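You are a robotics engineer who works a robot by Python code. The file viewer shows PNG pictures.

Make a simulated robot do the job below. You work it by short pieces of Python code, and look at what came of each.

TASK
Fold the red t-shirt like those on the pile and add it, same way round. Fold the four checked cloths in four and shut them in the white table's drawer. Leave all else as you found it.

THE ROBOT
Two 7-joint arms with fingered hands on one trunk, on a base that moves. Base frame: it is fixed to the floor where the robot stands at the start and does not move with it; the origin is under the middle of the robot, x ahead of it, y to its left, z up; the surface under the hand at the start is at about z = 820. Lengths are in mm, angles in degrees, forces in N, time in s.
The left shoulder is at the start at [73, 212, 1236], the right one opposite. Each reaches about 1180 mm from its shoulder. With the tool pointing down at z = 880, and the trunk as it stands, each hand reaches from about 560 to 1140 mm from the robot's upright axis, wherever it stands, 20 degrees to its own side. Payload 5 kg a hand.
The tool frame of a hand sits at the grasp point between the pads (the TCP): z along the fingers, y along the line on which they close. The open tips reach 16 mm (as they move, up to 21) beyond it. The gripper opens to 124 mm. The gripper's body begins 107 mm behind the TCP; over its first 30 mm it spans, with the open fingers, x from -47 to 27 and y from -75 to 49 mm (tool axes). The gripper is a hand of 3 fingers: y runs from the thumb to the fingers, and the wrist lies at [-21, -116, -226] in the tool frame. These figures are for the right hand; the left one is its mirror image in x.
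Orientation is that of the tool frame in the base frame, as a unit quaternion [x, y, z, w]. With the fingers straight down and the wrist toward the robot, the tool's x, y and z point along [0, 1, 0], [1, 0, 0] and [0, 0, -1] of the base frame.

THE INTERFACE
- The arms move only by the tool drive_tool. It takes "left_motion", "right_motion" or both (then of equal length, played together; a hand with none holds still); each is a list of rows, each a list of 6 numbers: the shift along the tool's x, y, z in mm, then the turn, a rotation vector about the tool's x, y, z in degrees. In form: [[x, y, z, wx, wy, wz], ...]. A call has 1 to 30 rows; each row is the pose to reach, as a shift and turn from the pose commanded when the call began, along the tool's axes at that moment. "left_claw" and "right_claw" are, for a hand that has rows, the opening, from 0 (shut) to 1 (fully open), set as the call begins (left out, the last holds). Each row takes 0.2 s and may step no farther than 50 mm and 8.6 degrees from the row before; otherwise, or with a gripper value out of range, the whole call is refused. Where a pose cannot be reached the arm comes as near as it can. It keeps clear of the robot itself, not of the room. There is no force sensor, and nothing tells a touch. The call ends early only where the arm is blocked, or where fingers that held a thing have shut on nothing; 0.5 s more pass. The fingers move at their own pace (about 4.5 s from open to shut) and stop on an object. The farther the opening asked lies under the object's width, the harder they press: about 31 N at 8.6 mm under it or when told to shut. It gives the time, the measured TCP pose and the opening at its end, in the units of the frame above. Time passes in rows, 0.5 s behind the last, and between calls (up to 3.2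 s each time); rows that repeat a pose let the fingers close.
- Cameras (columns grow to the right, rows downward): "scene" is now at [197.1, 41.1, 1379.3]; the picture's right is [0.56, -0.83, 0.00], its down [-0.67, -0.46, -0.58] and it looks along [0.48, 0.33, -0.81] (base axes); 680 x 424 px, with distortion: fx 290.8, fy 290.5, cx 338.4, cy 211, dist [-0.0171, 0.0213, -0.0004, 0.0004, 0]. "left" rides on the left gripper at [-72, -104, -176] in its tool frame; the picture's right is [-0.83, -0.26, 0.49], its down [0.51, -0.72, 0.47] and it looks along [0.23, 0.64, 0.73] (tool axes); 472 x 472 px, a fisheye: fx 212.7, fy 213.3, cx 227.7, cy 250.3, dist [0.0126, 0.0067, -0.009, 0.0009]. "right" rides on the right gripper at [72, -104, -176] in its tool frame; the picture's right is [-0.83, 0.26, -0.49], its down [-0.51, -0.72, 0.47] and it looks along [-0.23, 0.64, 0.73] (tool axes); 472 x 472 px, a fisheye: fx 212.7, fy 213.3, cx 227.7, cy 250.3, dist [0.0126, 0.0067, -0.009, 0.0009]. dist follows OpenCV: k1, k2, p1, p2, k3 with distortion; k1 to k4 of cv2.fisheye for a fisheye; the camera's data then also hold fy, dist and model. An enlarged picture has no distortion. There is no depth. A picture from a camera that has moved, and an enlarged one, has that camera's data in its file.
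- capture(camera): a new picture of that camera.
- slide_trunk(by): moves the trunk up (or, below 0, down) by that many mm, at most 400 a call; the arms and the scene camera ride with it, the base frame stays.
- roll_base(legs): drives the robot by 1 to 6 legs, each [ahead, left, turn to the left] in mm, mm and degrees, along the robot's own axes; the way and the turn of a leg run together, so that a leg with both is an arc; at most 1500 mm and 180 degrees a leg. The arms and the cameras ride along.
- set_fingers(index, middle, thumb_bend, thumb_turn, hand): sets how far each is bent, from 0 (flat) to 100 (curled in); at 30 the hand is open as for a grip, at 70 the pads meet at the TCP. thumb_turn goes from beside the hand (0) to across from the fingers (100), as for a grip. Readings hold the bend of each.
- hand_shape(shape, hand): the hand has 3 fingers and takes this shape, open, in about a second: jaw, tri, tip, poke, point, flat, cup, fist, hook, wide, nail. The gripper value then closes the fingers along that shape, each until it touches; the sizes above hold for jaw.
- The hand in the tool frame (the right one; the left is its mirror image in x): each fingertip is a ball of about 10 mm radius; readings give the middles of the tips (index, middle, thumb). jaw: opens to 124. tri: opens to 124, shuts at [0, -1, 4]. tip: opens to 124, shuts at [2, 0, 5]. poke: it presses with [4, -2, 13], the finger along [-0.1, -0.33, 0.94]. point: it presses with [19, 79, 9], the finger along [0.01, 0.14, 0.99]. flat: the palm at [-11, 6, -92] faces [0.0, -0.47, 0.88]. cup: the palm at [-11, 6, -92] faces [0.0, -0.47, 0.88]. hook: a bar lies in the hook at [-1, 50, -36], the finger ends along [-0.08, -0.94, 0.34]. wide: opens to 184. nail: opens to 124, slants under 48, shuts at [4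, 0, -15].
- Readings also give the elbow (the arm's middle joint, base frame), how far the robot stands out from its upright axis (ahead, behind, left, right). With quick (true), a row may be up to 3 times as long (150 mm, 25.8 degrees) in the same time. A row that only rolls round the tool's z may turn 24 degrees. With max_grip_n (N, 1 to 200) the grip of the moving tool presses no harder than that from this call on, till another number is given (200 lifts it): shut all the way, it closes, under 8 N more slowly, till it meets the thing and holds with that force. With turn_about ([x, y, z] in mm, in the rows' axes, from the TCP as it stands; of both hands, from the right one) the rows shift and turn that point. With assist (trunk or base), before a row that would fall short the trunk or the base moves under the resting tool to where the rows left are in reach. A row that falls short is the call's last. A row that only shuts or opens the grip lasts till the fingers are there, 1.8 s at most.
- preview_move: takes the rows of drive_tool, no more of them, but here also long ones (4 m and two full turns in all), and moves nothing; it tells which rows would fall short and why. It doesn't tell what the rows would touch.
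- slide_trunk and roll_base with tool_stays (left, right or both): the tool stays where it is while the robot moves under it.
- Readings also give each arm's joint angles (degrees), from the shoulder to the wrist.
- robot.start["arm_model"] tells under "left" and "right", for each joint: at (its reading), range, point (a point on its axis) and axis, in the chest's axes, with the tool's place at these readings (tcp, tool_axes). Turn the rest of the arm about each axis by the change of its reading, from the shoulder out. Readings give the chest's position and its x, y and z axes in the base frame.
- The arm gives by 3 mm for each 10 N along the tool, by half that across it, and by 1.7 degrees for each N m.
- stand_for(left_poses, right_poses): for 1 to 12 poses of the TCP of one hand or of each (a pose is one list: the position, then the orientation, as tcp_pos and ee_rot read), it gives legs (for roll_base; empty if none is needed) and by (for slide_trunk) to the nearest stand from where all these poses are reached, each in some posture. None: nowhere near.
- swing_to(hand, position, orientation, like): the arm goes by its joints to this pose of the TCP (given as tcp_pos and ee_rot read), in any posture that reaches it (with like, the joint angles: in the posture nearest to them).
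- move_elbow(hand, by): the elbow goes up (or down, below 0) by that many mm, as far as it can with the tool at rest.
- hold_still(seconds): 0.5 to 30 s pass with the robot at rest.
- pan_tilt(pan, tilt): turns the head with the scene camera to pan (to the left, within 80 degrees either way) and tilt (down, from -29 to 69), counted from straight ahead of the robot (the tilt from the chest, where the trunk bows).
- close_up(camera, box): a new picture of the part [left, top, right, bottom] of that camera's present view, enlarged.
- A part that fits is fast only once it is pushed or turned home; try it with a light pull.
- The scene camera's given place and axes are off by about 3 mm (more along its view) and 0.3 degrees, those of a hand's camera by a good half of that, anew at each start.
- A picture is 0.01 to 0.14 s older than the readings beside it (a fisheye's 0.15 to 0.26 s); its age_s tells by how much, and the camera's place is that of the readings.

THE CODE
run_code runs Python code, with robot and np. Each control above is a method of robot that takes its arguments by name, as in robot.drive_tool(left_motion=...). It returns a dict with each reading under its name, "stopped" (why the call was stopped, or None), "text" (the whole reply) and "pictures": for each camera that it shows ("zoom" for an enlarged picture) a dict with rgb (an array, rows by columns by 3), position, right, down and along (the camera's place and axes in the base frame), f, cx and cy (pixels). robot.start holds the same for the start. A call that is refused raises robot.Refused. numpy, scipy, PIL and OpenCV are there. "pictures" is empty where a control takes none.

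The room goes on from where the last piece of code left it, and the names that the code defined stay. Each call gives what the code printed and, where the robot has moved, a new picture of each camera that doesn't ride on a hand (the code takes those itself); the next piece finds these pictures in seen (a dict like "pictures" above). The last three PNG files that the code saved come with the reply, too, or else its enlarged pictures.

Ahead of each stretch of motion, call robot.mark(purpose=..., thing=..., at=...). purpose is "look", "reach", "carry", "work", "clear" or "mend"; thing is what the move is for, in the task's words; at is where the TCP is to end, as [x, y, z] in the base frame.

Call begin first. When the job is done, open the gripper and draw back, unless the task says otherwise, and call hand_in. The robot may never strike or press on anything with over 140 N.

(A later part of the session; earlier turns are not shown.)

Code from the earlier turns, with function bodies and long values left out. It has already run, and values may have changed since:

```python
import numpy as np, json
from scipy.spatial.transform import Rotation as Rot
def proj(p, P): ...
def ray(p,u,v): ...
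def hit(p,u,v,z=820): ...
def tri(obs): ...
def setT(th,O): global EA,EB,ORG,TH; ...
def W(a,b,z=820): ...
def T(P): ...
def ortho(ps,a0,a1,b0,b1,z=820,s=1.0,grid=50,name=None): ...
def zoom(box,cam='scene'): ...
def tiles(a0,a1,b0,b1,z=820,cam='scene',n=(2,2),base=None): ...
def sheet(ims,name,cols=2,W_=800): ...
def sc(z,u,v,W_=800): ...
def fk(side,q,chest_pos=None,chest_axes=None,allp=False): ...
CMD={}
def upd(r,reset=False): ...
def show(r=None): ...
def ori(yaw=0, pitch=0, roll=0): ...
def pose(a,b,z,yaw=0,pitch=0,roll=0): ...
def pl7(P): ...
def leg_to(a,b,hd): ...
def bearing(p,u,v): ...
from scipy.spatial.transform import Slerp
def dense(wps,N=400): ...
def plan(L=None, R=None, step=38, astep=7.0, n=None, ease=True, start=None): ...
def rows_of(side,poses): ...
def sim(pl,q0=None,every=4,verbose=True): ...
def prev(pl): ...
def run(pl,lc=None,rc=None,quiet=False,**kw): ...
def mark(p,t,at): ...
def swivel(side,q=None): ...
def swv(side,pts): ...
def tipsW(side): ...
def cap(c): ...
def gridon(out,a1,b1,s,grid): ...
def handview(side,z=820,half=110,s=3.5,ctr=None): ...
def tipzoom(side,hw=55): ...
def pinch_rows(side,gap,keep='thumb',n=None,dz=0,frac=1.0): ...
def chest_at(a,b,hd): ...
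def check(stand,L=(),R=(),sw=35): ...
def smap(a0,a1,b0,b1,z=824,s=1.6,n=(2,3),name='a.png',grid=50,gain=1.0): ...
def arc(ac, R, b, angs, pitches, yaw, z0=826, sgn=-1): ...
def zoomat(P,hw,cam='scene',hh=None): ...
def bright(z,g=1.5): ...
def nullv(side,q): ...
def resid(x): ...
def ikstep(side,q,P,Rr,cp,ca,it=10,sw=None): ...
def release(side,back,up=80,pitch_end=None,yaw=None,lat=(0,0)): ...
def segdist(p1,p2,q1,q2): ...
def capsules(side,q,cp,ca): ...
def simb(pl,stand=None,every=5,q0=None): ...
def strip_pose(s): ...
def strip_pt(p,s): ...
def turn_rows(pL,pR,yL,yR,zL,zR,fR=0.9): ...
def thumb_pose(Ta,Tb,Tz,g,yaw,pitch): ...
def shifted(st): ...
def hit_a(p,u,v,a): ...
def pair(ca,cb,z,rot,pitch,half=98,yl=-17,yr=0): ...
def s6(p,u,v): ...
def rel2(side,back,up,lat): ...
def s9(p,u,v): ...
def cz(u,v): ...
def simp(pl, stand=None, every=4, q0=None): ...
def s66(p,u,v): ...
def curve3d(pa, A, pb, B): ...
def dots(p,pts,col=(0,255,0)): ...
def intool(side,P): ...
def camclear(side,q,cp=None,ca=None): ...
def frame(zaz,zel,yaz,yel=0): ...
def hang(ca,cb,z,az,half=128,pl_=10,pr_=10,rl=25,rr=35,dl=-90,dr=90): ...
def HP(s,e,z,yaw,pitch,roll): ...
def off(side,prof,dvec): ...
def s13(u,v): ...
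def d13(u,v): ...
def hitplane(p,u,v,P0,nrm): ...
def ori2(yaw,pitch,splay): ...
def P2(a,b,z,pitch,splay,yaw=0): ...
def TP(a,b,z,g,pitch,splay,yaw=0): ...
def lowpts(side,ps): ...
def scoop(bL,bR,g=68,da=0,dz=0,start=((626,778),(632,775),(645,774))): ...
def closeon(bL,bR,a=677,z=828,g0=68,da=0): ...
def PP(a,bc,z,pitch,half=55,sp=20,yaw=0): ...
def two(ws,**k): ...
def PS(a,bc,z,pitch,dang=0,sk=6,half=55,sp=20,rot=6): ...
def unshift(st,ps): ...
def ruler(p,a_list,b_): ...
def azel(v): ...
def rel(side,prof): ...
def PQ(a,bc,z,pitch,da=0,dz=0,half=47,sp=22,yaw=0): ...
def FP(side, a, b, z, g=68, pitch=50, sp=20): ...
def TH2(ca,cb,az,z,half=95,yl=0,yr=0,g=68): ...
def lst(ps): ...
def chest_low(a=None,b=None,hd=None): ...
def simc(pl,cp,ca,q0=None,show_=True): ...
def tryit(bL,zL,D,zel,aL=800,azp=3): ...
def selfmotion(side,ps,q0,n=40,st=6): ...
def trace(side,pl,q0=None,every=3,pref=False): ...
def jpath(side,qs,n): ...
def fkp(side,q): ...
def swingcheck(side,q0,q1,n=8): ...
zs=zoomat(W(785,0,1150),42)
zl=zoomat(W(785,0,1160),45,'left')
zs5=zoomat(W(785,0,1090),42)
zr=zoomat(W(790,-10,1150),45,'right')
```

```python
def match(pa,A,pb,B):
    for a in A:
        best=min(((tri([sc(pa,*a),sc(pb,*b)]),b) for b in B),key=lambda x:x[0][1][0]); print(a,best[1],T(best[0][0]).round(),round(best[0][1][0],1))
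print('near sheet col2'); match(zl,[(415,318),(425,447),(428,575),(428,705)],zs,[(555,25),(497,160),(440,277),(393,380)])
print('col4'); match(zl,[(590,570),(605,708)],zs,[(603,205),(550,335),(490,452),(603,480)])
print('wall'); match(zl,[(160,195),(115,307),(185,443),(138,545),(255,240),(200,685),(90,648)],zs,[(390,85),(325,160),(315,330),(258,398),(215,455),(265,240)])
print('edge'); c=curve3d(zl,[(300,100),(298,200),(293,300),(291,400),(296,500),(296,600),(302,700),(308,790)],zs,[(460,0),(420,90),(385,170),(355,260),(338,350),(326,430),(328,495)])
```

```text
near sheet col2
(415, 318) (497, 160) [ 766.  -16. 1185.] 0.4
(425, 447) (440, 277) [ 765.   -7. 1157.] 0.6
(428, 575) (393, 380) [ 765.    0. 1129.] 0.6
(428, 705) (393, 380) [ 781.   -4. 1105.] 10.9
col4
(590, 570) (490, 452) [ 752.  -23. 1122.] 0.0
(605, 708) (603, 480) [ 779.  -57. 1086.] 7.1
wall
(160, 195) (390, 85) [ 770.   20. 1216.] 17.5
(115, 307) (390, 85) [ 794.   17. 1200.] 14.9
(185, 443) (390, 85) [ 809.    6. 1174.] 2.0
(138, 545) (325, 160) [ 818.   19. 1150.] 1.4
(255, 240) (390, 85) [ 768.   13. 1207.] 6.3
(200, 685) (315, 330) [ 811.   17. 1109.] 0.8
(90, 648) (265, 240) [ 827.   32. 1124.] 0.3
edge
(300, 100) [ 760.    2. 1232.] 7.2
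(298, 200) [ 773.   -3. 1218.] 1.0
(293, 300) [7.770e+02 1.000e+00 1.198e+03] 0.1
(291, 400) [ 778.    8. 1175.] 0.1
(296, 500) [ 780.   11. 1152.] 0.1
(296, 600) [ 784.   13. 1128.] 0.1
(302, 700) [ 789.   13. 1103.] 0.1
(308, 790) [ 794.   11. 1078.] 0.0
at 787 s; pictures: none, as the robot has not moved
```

```python
RL=frame(-78,-14,12,2)
def LF(a,b,z,g,Rr=RL):  # pose from the point midway between the two fingertips
    return (W(a,b,z)-Rr.apply([3.5,g/2+10,5]),Rr)
preL=LF(826,72,1168,40); inL=LF(779,-14,1166,40)
print(T(preL[0]).round(),T(inL[0]).round(),lowpts('left',inL))
pA=plan(L=[preL]); q=trace('left',pA,every=3)
pB_=plan(L=[inL,(W(753,-8,1160),RL),(W(753,8,1076),RL)],start={'left':preL},step=20); q=trace('left',pB_,q0=q,every=3)
simb({'left':pA['left']+pB_['left']},every=0)
print('spread')
for sp in (8,):
    eL,eR=PQ(745,30,1140,33,half=118,sp=sp)
    pC=plan(L=[eL],R=[eR],start={'left':pB_['left'][-1],'right':CMD['right']}); trace('left',pC,q0=q,every=3); trace('right',pC,every=4)
```

```text
[ 796.   70. 1172.] [ 749.  -16. 1170.] {'wrist': array([ 589.,  180., 1200.]), 'cam': array([ 613.,  113., 1279.]), 'body': array([ 660.,   74., 1184.])}
   0 [ 810.  210. 1122.] elb [ 259.  624. 1110.] [ 33.  54. -35. 118.   3. -22.  71.] e 0.0 cam (106, 0)
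   3 [ 807.  189. 1129.] elb [ 273.  620. 1113.] [ 35.  53. -37. 118.  10. -24.  75.] e 0.0 cam (106, 0)
   6 [ 804.  150. 1143.] elb [ 295.  608. 1111.] [ 39.  51. -39. 118.  22. -26.  81.] e 0.0 cam (106, 0)
   9 [ 799.  107. 1158.] elb [ 316.  587. 1099.] [ 41.  47. -39. 117.  33. -28.  88.] e 0.0 cam (106, 0)
   12 [ 797.   80. 1168.] elb [ 327.  570. 1086.] [ 41.  44. -39. 116.  39. -29.  93.] e 0.0 cam (106, 0)
   14 [ 796.   70. 1172.] elb [ 330.  562. 1081.] [ 41.  43. -39. 116.  40. -29.  95.] e 0.0 cam (106, 0)
   0 [ 789.   57. 1172.] elb [ 330.  553. 1071.] [ 40.  42. -38. 117.  38. -31.  96.] e 0.0 cam (106, 0)
   3 [ 765.   13. 1171.] elb [ 331.  518. 1040.] [ 38.  36. -38. 120.  31. -36.  99.] e 0.0 cam (106, 0)
   6 [ 749.  -16. 1170.] elb [ 331.  493. 1022.] [ 37.  33. -38. 122.  27. -39. 100.] e 0.0 cam (106, 0)
   9 [ 753.    2. 1130.] elb [ 310.  508. 1020.] [ 34.  35. -39. 119.  27. -33.  98.] e 0.0 cam (106, 0)
   12 [ 753.    8. 1092.] elb [ 293.  510. 1013.] [ 32.  36. -39. 117.  26. -29.  97.] e 0.0 cam (106, 0)
   14 [ 753.    8. 1076.] elb [ 288.  509. 1009.] [ 31.  35. -40. 115.  26. -27.  97.] e 0.0 cam (106, 0)
arms apart 57 max ik err 0.0 b range -603 623
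spread
   0 [ 753.   12. 1078.] elb [ 289.  513. 1012.] [ 31.  36. -40. 116.  25. -29.  96.] e 0.0 cam (106, 0)
   3 [ 752.   31. 1086.] elb [ 296.  530. 1029.] [ 33.  38. -40. 120.  22. -36.  94.] e 0.0 cam (106, 0)
   6 [ 750.   65. 1102.] elb [ 312.  556. 1062.] [ 37.  42. -42. 125.  17. -47.  89.] e 0.0 cam (106, 0)
   9 [ 748.  104. 1120.] elb [ 333.  575. 1097.] [ 44.  46. -46. 129.  12. -61.  80.] e 0.0 cam (106, 0)
   12 [ 746.  133. 1133.] elb [ 347.  583. 1119.] [ 48.  47. -49. 132.   7. -69.  73.] e 0.0 cam (106, 0)
   15 [ 745.  148. 1140.] elb [ 353.  585. 1128.] [ 50.  48. -51. 133.   4. -73.  69.] e 0.0 cam (106, 0)
   0 [ 813.  -22. 1286.] elb [ 423. -534. 1306.] [ 84.  53. -69. 121.  36. -45.  43.] e 0.0 cam (106, 0)
   4 [ 799.  -36. 1255.] elb [ 409. -540. 1281.] [ 79.  54. -67. 125.  27. -50.  53.] e 0.0 cam (106, 0)
   8 [ 773.  -61. 1201.] elb [ 386. -546. 1243.] [ 70.  55. -65. 130.  15. -60.  67.] e 0.0 cam (106, 0)
   12 [ 752.  -81. 1156.] elb [ 369. -548. 1215.] [ 64.  55. -65. 133.   8. -68.  76.] e 0.0 cam (106, 0)
   15 [ 745.  -88. 1140.] elb [ 362. -548. 1205.] [ 62.  55. -65. 134.   5. -71.  80.] e 0.0 cam (106, 0)
at 787 s; pictures: none, as the robot has not moved
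```

```python
preL=LF(828,80,1168,40); pA=plan(L=[preL]); r=prev(pA)
if 'every row' in r['text']:
    mark('reach','orange checked cloth',(W(753,8,1076),RL)); run(pA)
    zs=zoomat(W(785,20,1160),42); zl=zoomat(W(790,15,1160),75,'left'); sheet([zs,zl],'b.png',cols=2)
```

```text
preview: every row is in reach
left tcp [ 797.5   77.3 1173.5] err [-0.2 -0.6  1.9] rot err [-0.  -0.2 -0.2] gap 40.3 elb [ 328.  567. 1085.] q [41.2, 44.0, -38.6, 115.4, 41.9, -28.9, 94.3]
    tips [[-7.3, 30.1, 4.6], [14.9, 30.4, 5.2], [0.2, -30.6, 4.0]] bend [57.0, 57.0, 57.0, 100.0]
right tcp [ 813.9  -20.4 1290.1] err [-1.1 -0.4  0.1] rot err [ 0.1 -0.1  0.1] gap 0.0 elb [ 424. -533. 1310.] q [84.8, 52.9, -69.3, 121.0, 36.7, -44.7, 42.1]
    tips [[7.9, 5.0, 6.1], [-17.1, 1.2, 3.3], [-1.2, -6.6, 3.7]] bend [69.0, 72.0, 70.0, 100.0]
t 791.5 base [103.  37.] 0.3 out [760.0, 260.0, 620.0, 660.0] chest [  93.   38. 1376.] trunk [-556.0, 7.0] head [4.9, 55.9]
at 791 s; pictures: scene, b.png
```

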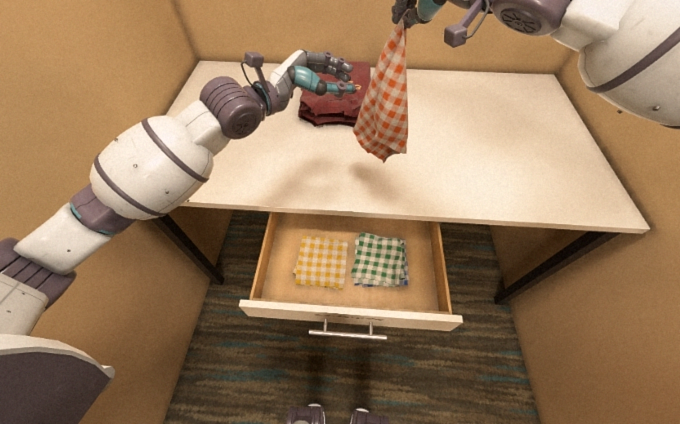

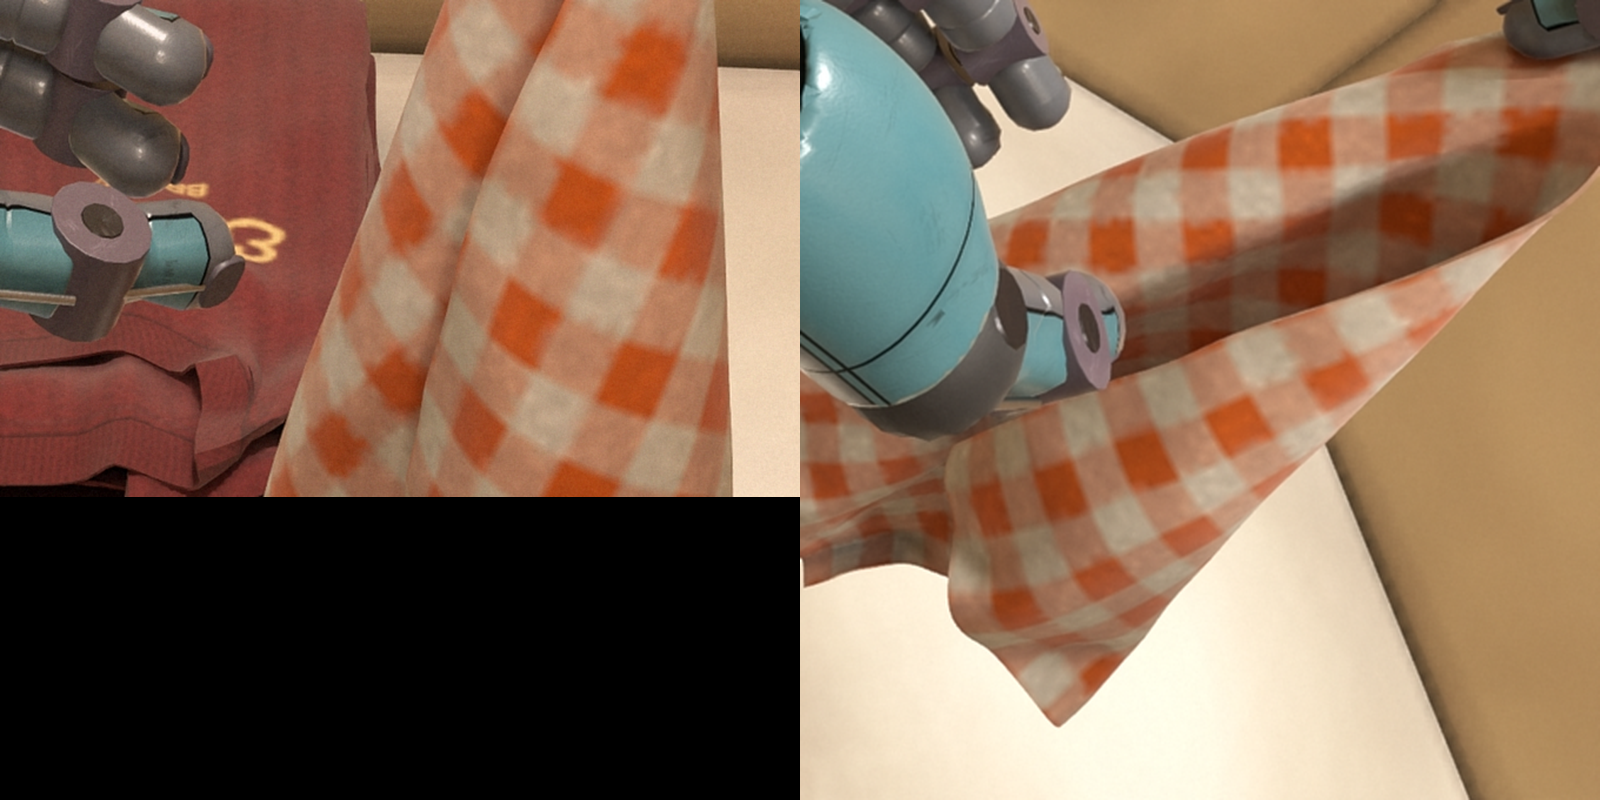

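```python
c=curve3d(zl,[(700,240),(620,270),(540,297),(460,325),(380,355),(300,387),(200,420)],zs,[(560,0),(520,85),(490,160),(462,250),(440,330),(420,410),(412,495)])
k=800/zs['rgb'].shape[1]; print([(proj(zs,t)*k).round() for t in tipsW('left')],[T(t).round() for t in tipsW('left')])
match(zl,[(538,380),(440,425),(350,462)],zs,[(645,68),(582,205),(525,325),(480,430)])
match(zl,[(408,240),(312,243),(228,243),(505,150),(408,155)],zs,[(475,125),(405,210),(395,380),(335,445)])
```

```text
(700, 240) [ 765.   -3. 1239.] 8.3
(620, 270) [ 774.   -5. 1226.] 0.4
(540, 297) [7.760e+02 1.000e+00 1.206e+03] 0.1
(460, 325) [ 778.    5. 1184.] 0.0
(380, 355) [ 781.    9. 1160.] 0.0
(300, 387) [ 785.   12. 1132.] 0.1
(200, 420) [ 794.   12. 1091.] 0.1
[array([171.,  48.]), array([148., 136.]), array([196., 238.])] [array([ 828.,   77., 1180.]), array([ 828.,   82., 1159.]), array([ 768.,   67., 1171.])]
(538, 380) (582, 205) [ 765.  -15. 1188.] 1.7
(440, 425) (525, 325) [ 763.   -7. 1160.] 1.9
(350, 462) (480, 430) [ 7.640e+02 -1.000e+00  1.132e+03] 2.1
(408, 240) (475, 125) [ 808.    7. 1178.] 0.8
(312, 243) (405, 210) [ 816.   20. 1153.] 2.0
(228, 243) (405, 210) [ 840.   21. 1129.] 6.4
(505, 150) (475, 125) [ 801.   10. 1203.] 18.8
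(408, 155) (475, 125) [ 828.    7. 1179.] 11.7
at 791 s; pictures: none, as the robot has not moved
```

```python
pl=plan(L=[LF(798,16,1166,40),LF(779,-15,1165,40)],step=14); r=prev(pl)
if 'every row' in r['text']:
    run(pl,quiet=True)
    zs=zoomat(W(770,0,1130),50); zl=zoomat(W(770,0,1130),85,'left'); sheet([zs,zl],'b.png',cols=2)
```

```text
preview: every row is in reach
at 794 s; pictures: scene, b.png
```

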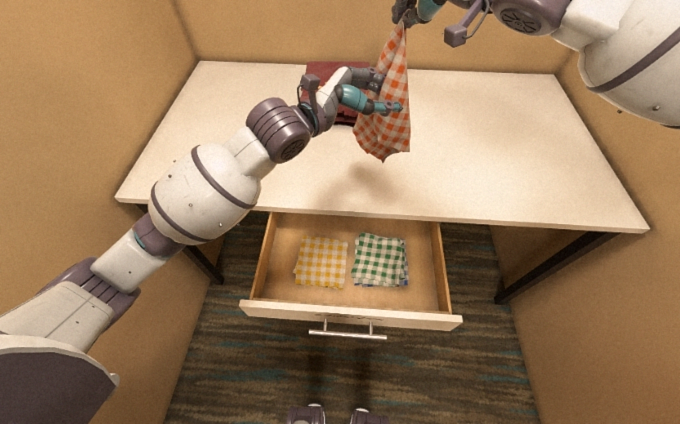

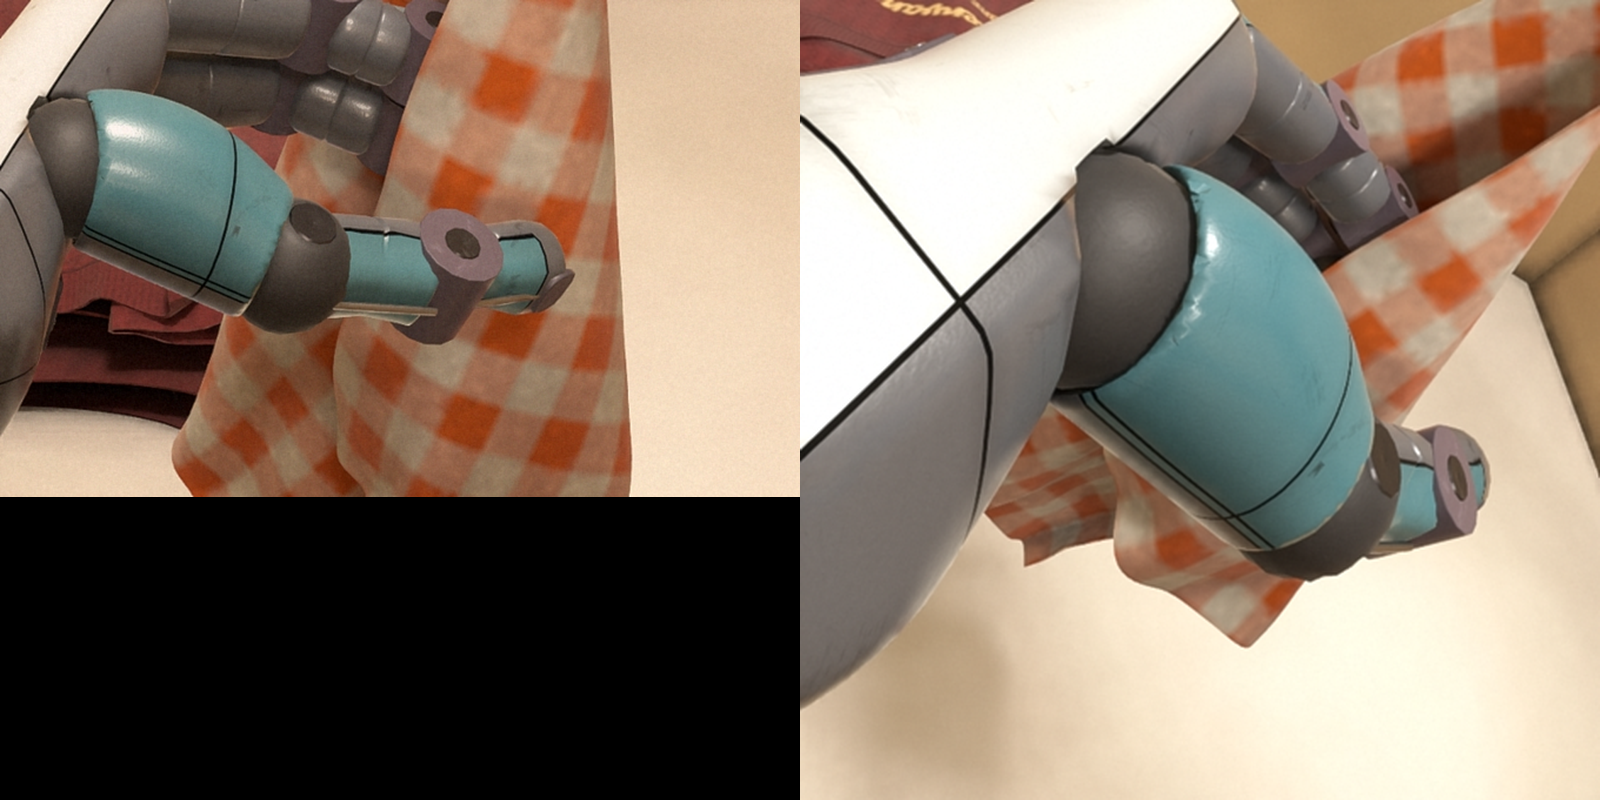

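```python
pts=[(777,-15,1163,35),(775,-14,1158,29),(773,-13,1151,24),(771,-11,1143,18),(770,-9,1134,13),(769,-6,1124,12),(769,-3,1114,12),(768,0,1104,12),(768,3,1095,12),(768,5,1087,12),(768,7,1081,12),(768,8,1078,12)]
pl={'left':[LF(*p) for p in pts]}; r=prev(pl)
if 'every row' in r['text']:
    run(pl,lc=0.105)
```

```text
preview: every row is in reach
left tcp [ 750.6    8.5 1084.1] err [-0.8 -0.2  2. ] rot err [ 0.1 -0.2 -0.1] gap 11.0 elb [ 288.  511. 1011.] q [31.0, 35.7, -39.5, 116.4, 25.7, -27.9, 97.4]
    tips [[-7.7, 16.5, 4.6], [14.4, 16.1, 5.2], [-0.5, -17.6, 3.9]] bend [66.0, 66.0, 66.0, 100.0]
right tcp [ 814.1  -20.4 1290.1] err [-0.9 -0.4  0.1] rot err [ 0.1 -0.1  0.1] gap 0.0 elb [ 425. -534. 1310.] q [84.9, 52.9, -69.2, 121.1, 36.8, -44.7, 42.1]
    tips [[7.9, 5.0, 6.1], [-17.1, 1.2, 3.3], [-1.2, -6.6, 3.7]] bend [69.0, 72.0, 70.0, 100.0]
t 799.0 base [103.  37.] 0.3 out [750.0, 260.0, 560.0, 660.0] chest [  93.   38. 1375.] trunk [-556.0, 7.0] head [4.9, 55.9]
at 799 s; pictures: scene
```

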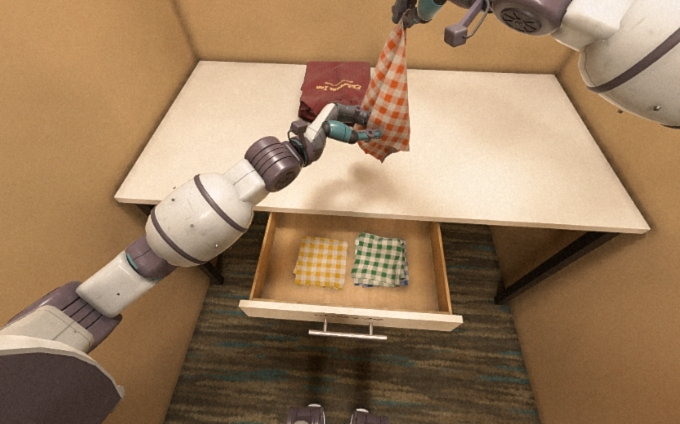

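```python
zs=zoomat(W(760,10,1070),36); zl=tipzoom('left',60); zr=zoomat(W(760,10,1070),36,'right'); sheet([zs,zl,zr],'b.png',cols=2)
```

```text
at 799 s; pictures: b.png
```

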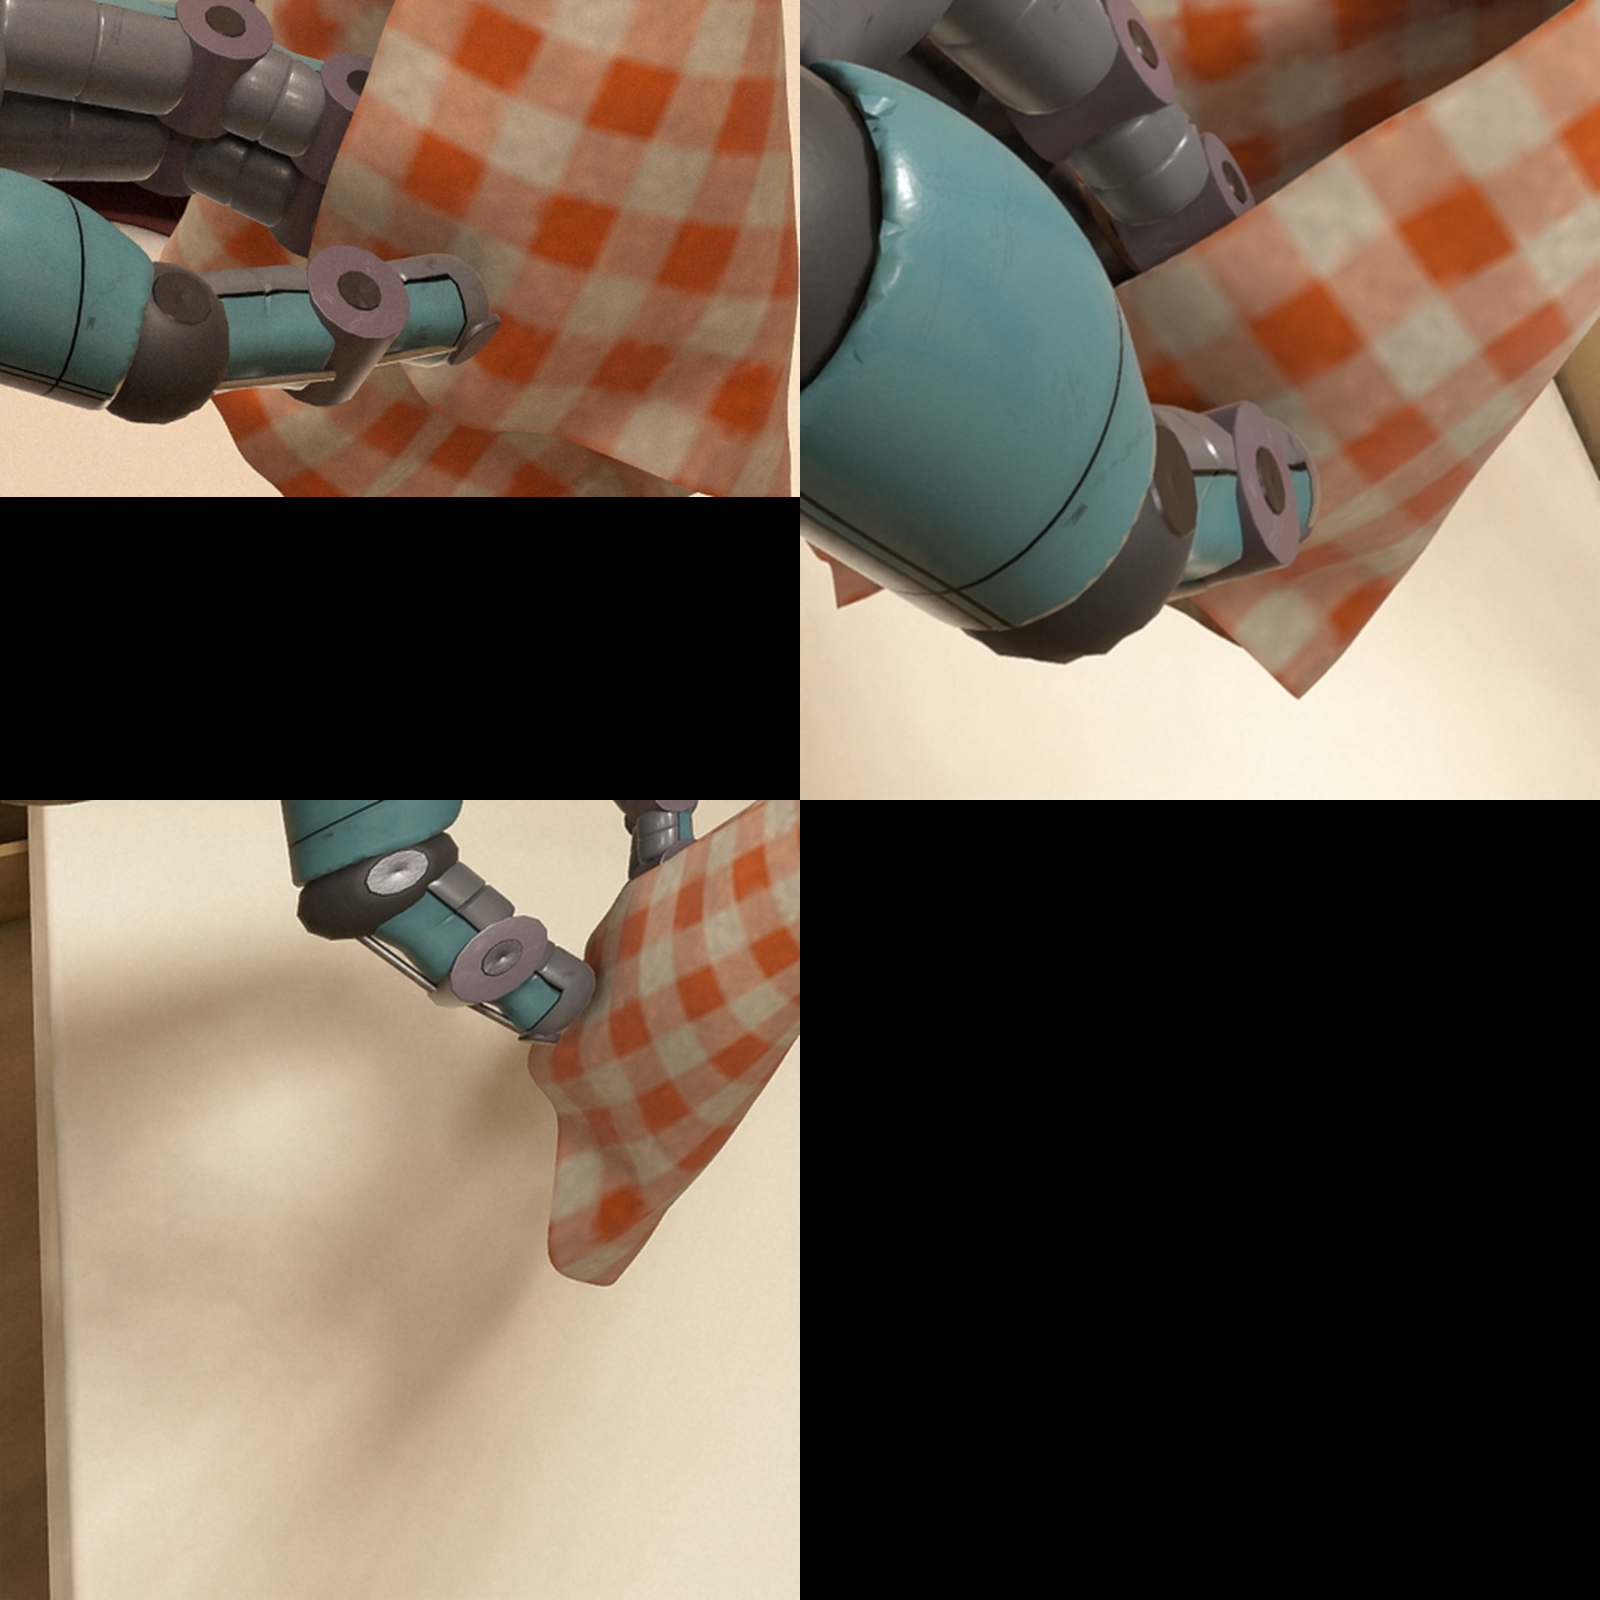

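```python
for nm,a_,b_ in (('c2r6',(497,50),(660,230)),('c2r4',(435,180),(510,335)),('c4r4',(575,237),(585,445)),('c1r5',(398,75),(520,220))):
    X,e=tri([sc(zs,*a_),sc(zl,*b_)]); print(nm,T(X).round(),intool('left',X).round(),np.round(e,1))
c=curve3d(zl,[(640,75),(540,143),(440,213),(380,252),(322,285)],zs,[(392,0),(368,75),(345,140),(325,195),(312,245)])
for p in c: print(intool('left',W(*p)).round())
c=curve3d(zr,[(530,255),(555,310),(550,400),(550,460)],zs,[(405,368),(430,408),(470,428),(560,435),(620,462),(700,490)])
for p in c: print(intool('left',W(*p)).round())
```

```text
c2r6 [ 751.   -3. 1131.] [-48.  -0.  -0.] [0.7 0.7]
c2r4 [ 745.    6. 1104.] [-20.  -6.  -4.] [0.7 0.7]
c4r4 [ 743.  -24. 1093.] [-17. -14.  27.] [0.5 0.5]
c1r5 [ 755.   15. 1119.] [-32.   7. -14.] [1. 1.]
(640, 75) [ 751.   20. 1145.] 4.6
(540, 143) [ 761.   19. 1128.] 0.1
(440, 213) [ 759.   23. 1109.] 0.1
(380, 252) [ 759.   25. 1097.] 0.0
(322, 285) [ 759.   27. 1086.] 0.0
[-57.   5. -26.]
[-40.  14. -18.]
[-21.  12. -18.]
[ -9.  12. -17.]
[  3.  12. -17.]
(530, 255) [ 7.430e+02 -1.000e+00  1.043e+03] 0.0
(555, 310) [ 750.  -23. 1033.] 0.0
(550, 400) [ 744.  -47. 1030.] 0.1
(550, 460) [ 742.  -61. 1026.] 0.6
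[ 38. -11.  18.]
[42. -9. 42.]
[ 39. -20.  64.]
[ 39. -25.  78.]
at 799 s; pictures: none, as the robot has not moved
```

```python
P0,R0=CMD['left']; g=(P0+R0.apply([11,0,1.]),R0)
run({'left':[(P0+R0.apply([11*f,0,f]),R0) for f in (0.3,0.7,1)]},quiet=True)
run({'left':[g]*4},lc=0)
zs=zoomat(W(760,10,1070),36); zl=tipzoom('left',60); sheet([zs,zl],'b.png',cols=2)
print('hands apart',np.linalg.norm(CMD['left'][0]-CMD['right'][0]).round())
```

```text
left tcp [ 750.7    9.8 1073. ] err [-0.7 -0.6  1.8] rot err [-0.  -0.2 -0.2] gap 0.0 elb [ 284.  512. 1009.] q [30.3, 35.7, -39.6, 115.6, 25.6, -26.7, 96.9]
    tips [[-9.1, 6.6, 6.7], [15.2, 1.1, 3.0], [-1.0, -10.2, 3.8]] bend [67.0, 72.0, 70.0, 100.0]
right tcp [ 814.2  -20.4 1290. ] err [-0.8 -0.4  0. ] rot err [ 0.1 -0.1  0.1] gap 0.0 elb [ 425. -534. 1310.] q [84.9, 52.9, -69.2, 121.1, 36.8, -44.7, 42.1]
    tips [[7.9, 5.0, 6.1], [-17.1, 1.2, 3.3], [-1.2, -6.6, 3.7]] bend [69.0, 72.0, 70.0, 100.0]
t 801.9 base [103.  37.] 0.3 out [750.0, 260.0, 560.0, 660.0] chest [  93.   38. 1375.] trunk [-556.0, 7.0] head [4.9, 55.9]
hands apart 230.0
at 802 s; pictures: scene, b.png
```

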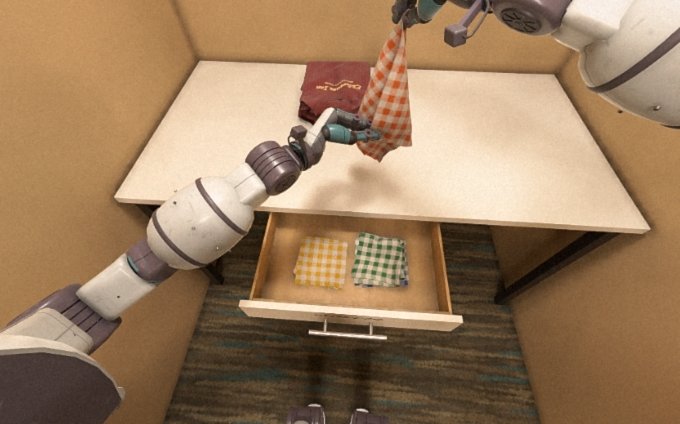

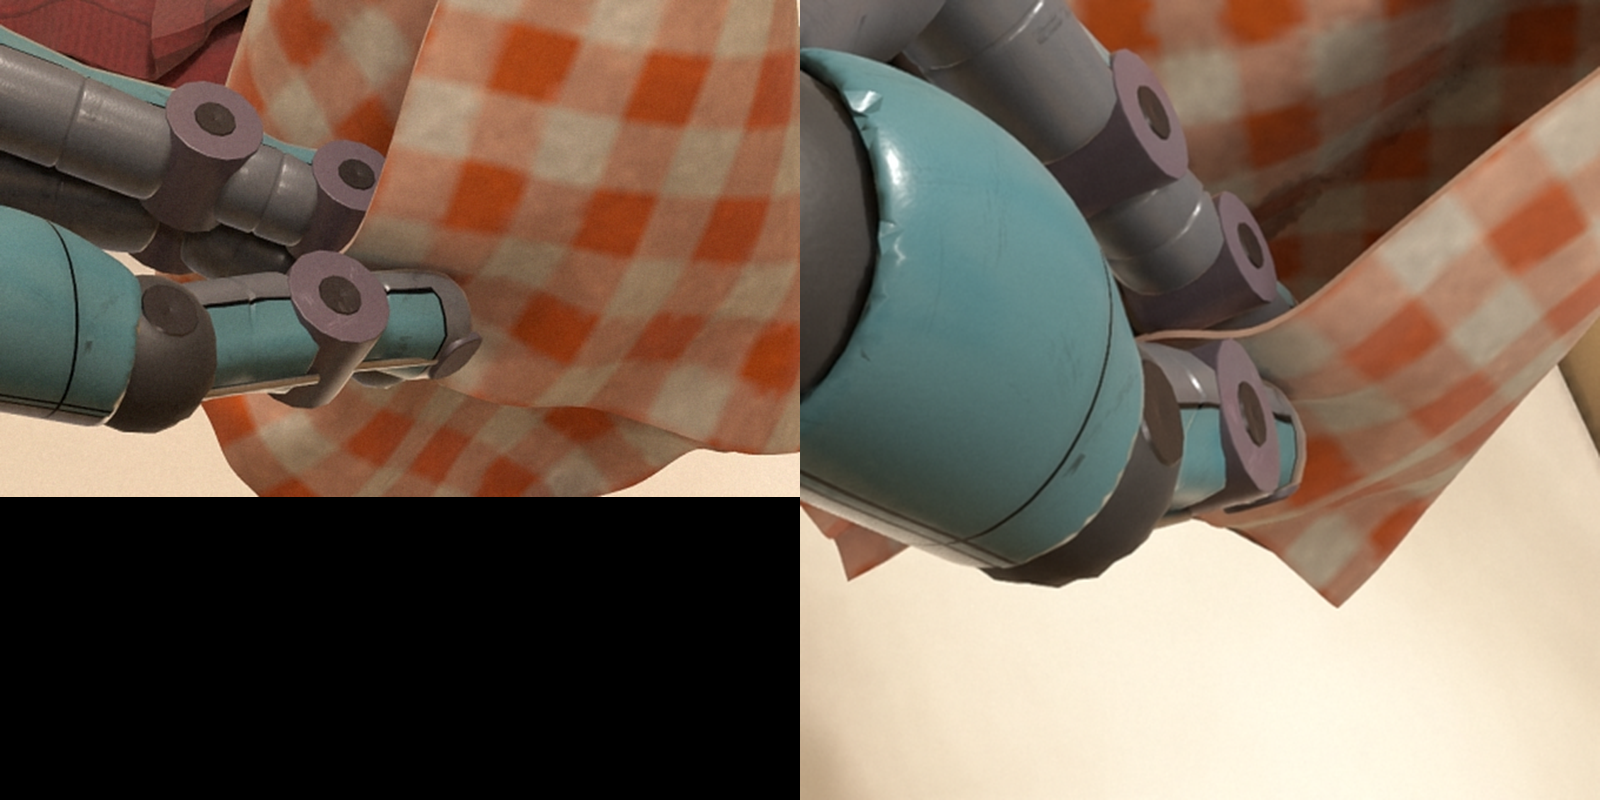

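```python
eL,eR=PQ(760,30,1150,33,half=114,sp=10)
def midp(p,q,P): return (P,Slerp([0,1],Rot.concatenate([p[1],q[1]]))(0.5))
mL=midp(CMD['left'],eL,W(755,92,1100)); mR=midp(CMD['right'],eR,W(788,-68,1240))
pl=plan(L=[mL,eL],R=[mR,eR],astep=6); print([round(np.linalg.norm(a[0]-b[0])) for a,b in zip(pl['left'],pl['right'])])
trace('left',pl,every=5); trace('right',pl,every=5); simb(pl,every=0); r=prev(pl)
if 'every row' in r['text']:
    mark('work','orange checked cloth',eL); run(pl)
```

```text
[228, 227, 225, 223, 220, 219, 217, 216, 215, 214, 215, 216, 218, 220, 222, 224, 226, 228]
   0 [ 752.   15. 1072.] elb [ 285.  516. 1013.] [ 31.  36. -40. 116.  25. -28.  96.] e 0.0 cam (106, 0)
   5 [ 753.   57. 1084.] elb [ 295.  551. 1047.] [ 34.  42. -40. 121.  21. -37.  92.] e 0.0 cam (106, 0)
   10 [ 757.  112. 1114.] elb [ 325.  583. 1100.] [ 43.  47. -45. 128.  13. -56.  81.] e 0.0 cam (106, 0)
   15 [ 759.  140. 1143.] elb [ 354.  585. 1128.] [ 50.  47. -49. 131.   8. -68.  71.] e 0.0 cam (106, 0)
   17 [ 760.  144. 1150.] elb [ 361.  584. 1133.] [ 51.  47. -50. 131.   7. -71.  69.] e 0.0 cam (106, 0)
   0 [ 814.  -23. 1288.] elb [ 422. -535. 1308.] [ 84.  53. -69. 121.  36. -45.  43.] e 0.0 cam (106, 0)
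   5 [ 801.  -50. 1269.] elb [ 402. -548. 1290.] [ 80.  56. -67. 125.  30. -50.  52.] e 0.0 cam (106, 0)
   10 [ 779.  -76. 1215.] elb [ 380. -554. 1253.] [ 71.  57. -64. 130.  18. -59.  68.] e 0.0 cam (106, 0)
   15 [ 763.  -84. 1162.] elb [ 370. -549. 1219.] [ 65.  56. -65. 132.   9. -66.  78.] e 0.0 cam (106, 0)
   17 [ 760.  -84. 1150.] elb [ 368. -547. 1211.] [ 63.  55. -65. 132.   8. -68.  80.] e 0.0 cam (106, 0)
arms apart 107 max ik err 0.0 b range -502 574
preview: every row is in reach
left tcp [ 759.5  143.6 1152. ] err [-0.5 -0.4  2. ] rot err [-0.1 -0.4  0. ] gap 0.0 elb [ 359.  583. 1133.] q [50.7, 47.2, -50.1, 131.3, 6.9, -70.6, 68.6]
    tips [[-9.7, 7.3, 5.6], [15.2, 0.1, 3.3], [-2.0, -9.3, 3.4]] bend [67.0, 72.0, 70.0, 100.0]
right tcp [ 759.5  -84.2 1149.8] err [-0.5 -0.2 -0.2] rot err [-0.1 -0.2 -0. ] gap 0.0 elb [ 367. -547. 1212.] q [62.9, 55.2, -64.9, 131.7, 7.2, -67.8, 80.0]
    tips [[8.4, 5.6, 5.7], [-17.1, 1.2, 3.3], [-0.1, -7.3, 3.8]] bend [68.0, 72.0, 70.0, 100.0]
t 808.2 base [103.  37.] 0.3 out [690.0, 260.0, 640.0, 670.0] chest [  93.   38. 1376.] trunk [-556.0, 7.0] head [4.9, 55.9]
at 808 s; pictures: scene
```

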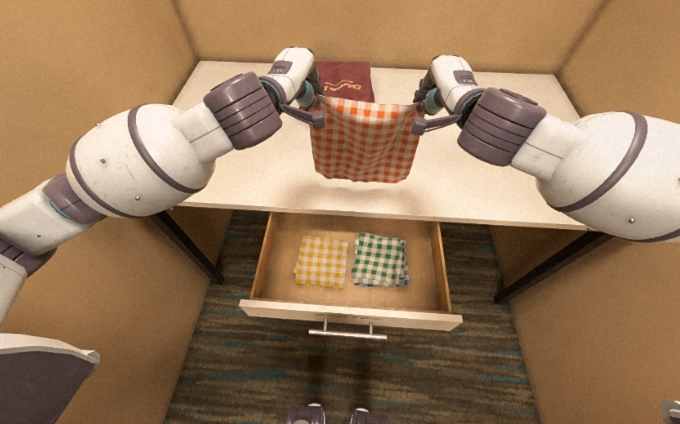

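```python
zs=zoomat(W(760,30,1030),95); l0=cap('left'); r0=cap('right'); sheet([zs],'a.png',cols=1,W_=1300); sheet([l0,r0],'b.png',cols=2)
```

```text
at 809 s; pictures: a.png, b.png
```

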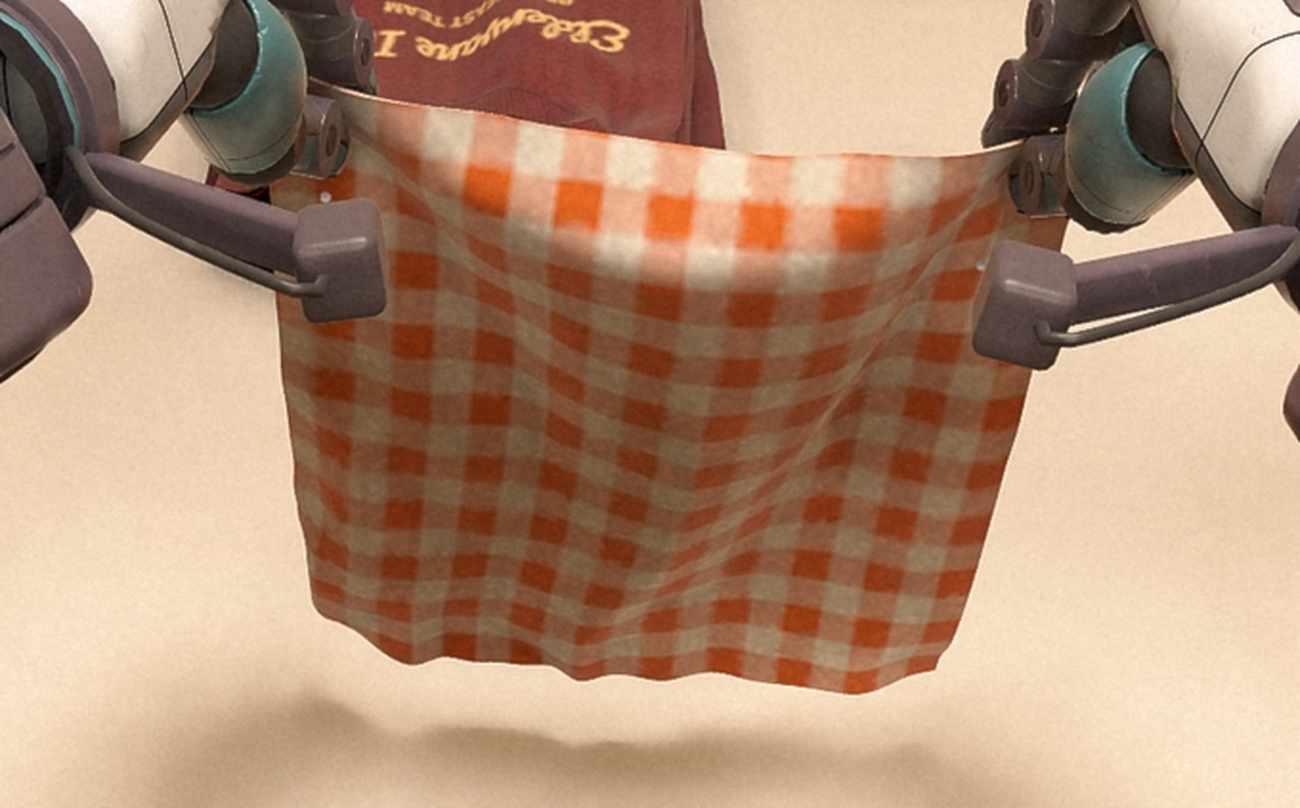

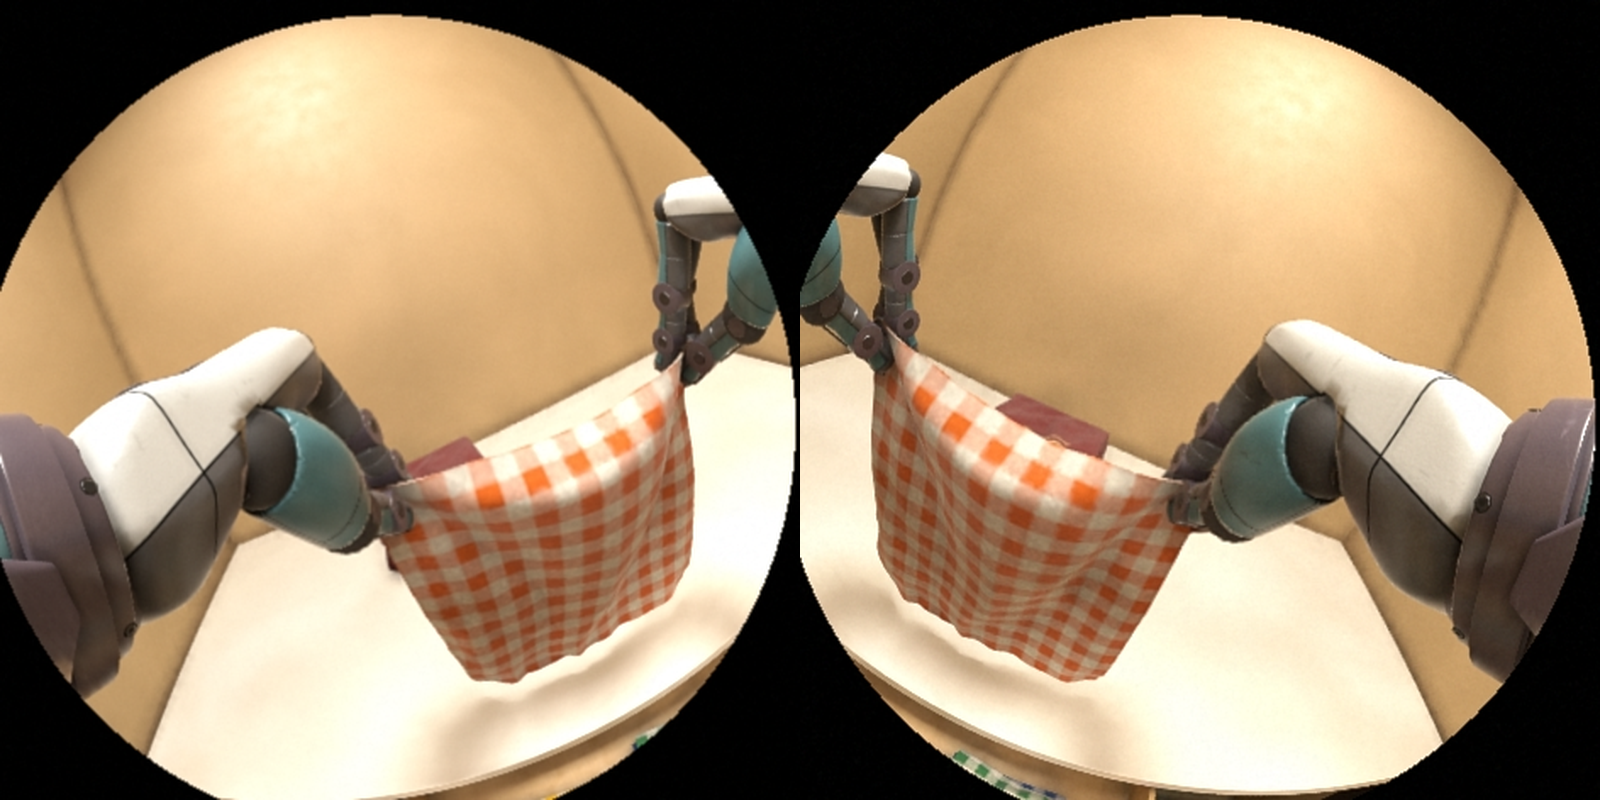

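```python
zl=zoomat(W(760,30,930),70,'left'); zr=zoomat(W(760,30,930),70,'right'); zs=zoomat(W(760,30,900),60)
sheet([zl,zr,zs],'b.png',cols=2)
c=curve3d(l0,[(400,487),(440,476),(480,460),(540,440),(600,412),(650,385),(675,367)],r0,[(95,340),(120,365),(160,392),(220,428),(280,455),(330,475),(370,483)])
print(np.linalg.norm(np.diff(c,axis=0),axis=1).sum(),np.linalg.norm(c[0]-c[-1]))
```

```text
(400, 487) [ 774.  135. 1148.] 0.0
(440, 476) [ 776.  109. 1143.] 0.0
(480, 460) [ 761.   83. 1149.] 0.0
(540, 440) [ 786.   36. 1131.] 1.0
(600, 412) [ 730.   16. 1161.] 1.2
(650, 385) [ 698.    4. 1179.] 0.9
(675, 367) [ 684.   -2. 1187.] 0.1
235.54215754118388 168.2312139511529
at 809 s; pictures: b.png
```

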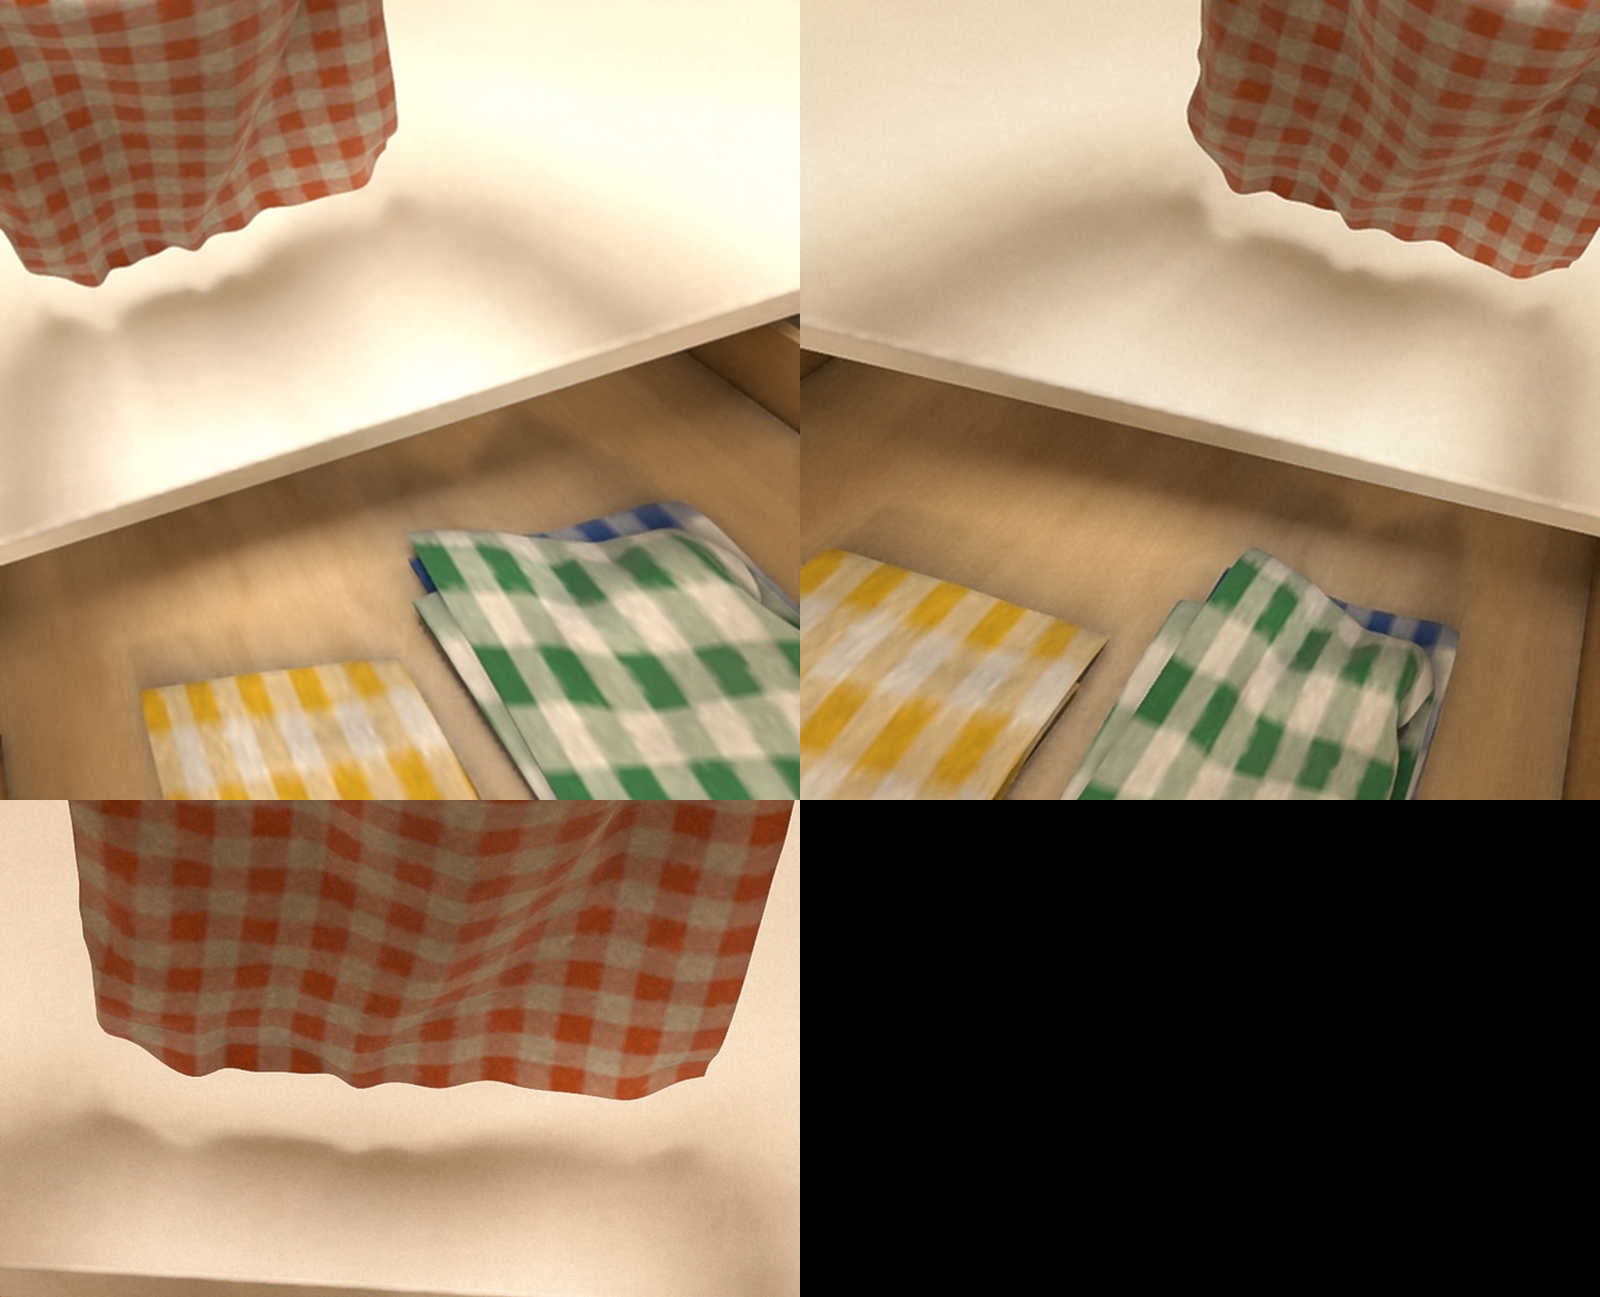

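```python
for nm,a_,b_,c_ in (('bump L',(98,287),(437,193),(192,277)),('bump mid',(197,250),(545,227),(360,288)),('bump R',(355,191),(722,278),(628,300)),('corner R',(387,148),(770,266),(705,276))):
    X,e=tri([sc(zl,*a_),sc(zr,*b_),sc(zs,*c_)]); print(nm,T(X).round(),np.round(e,1))
print('left corner',T(hit(*sc(zs,100,226),z=885)).round(),'right',T(hit(*sc(zs,718,250),z=885)).round())
```

```text
bump L [768. 123. 869.] [2.2 2.3 2.5]
bump mid [768.  49. 871.] [2.1 3.3 3.6]
bump R [787. -75. 847.] [2.1 2.4 1.6]
corner R [ 795. -108.  862.] [1.7 3.  2.9]
left corner [777. 166. 885.] right [ 788. -107.  885.]
at 809 s; pictures: none, as the robot has not moved
```

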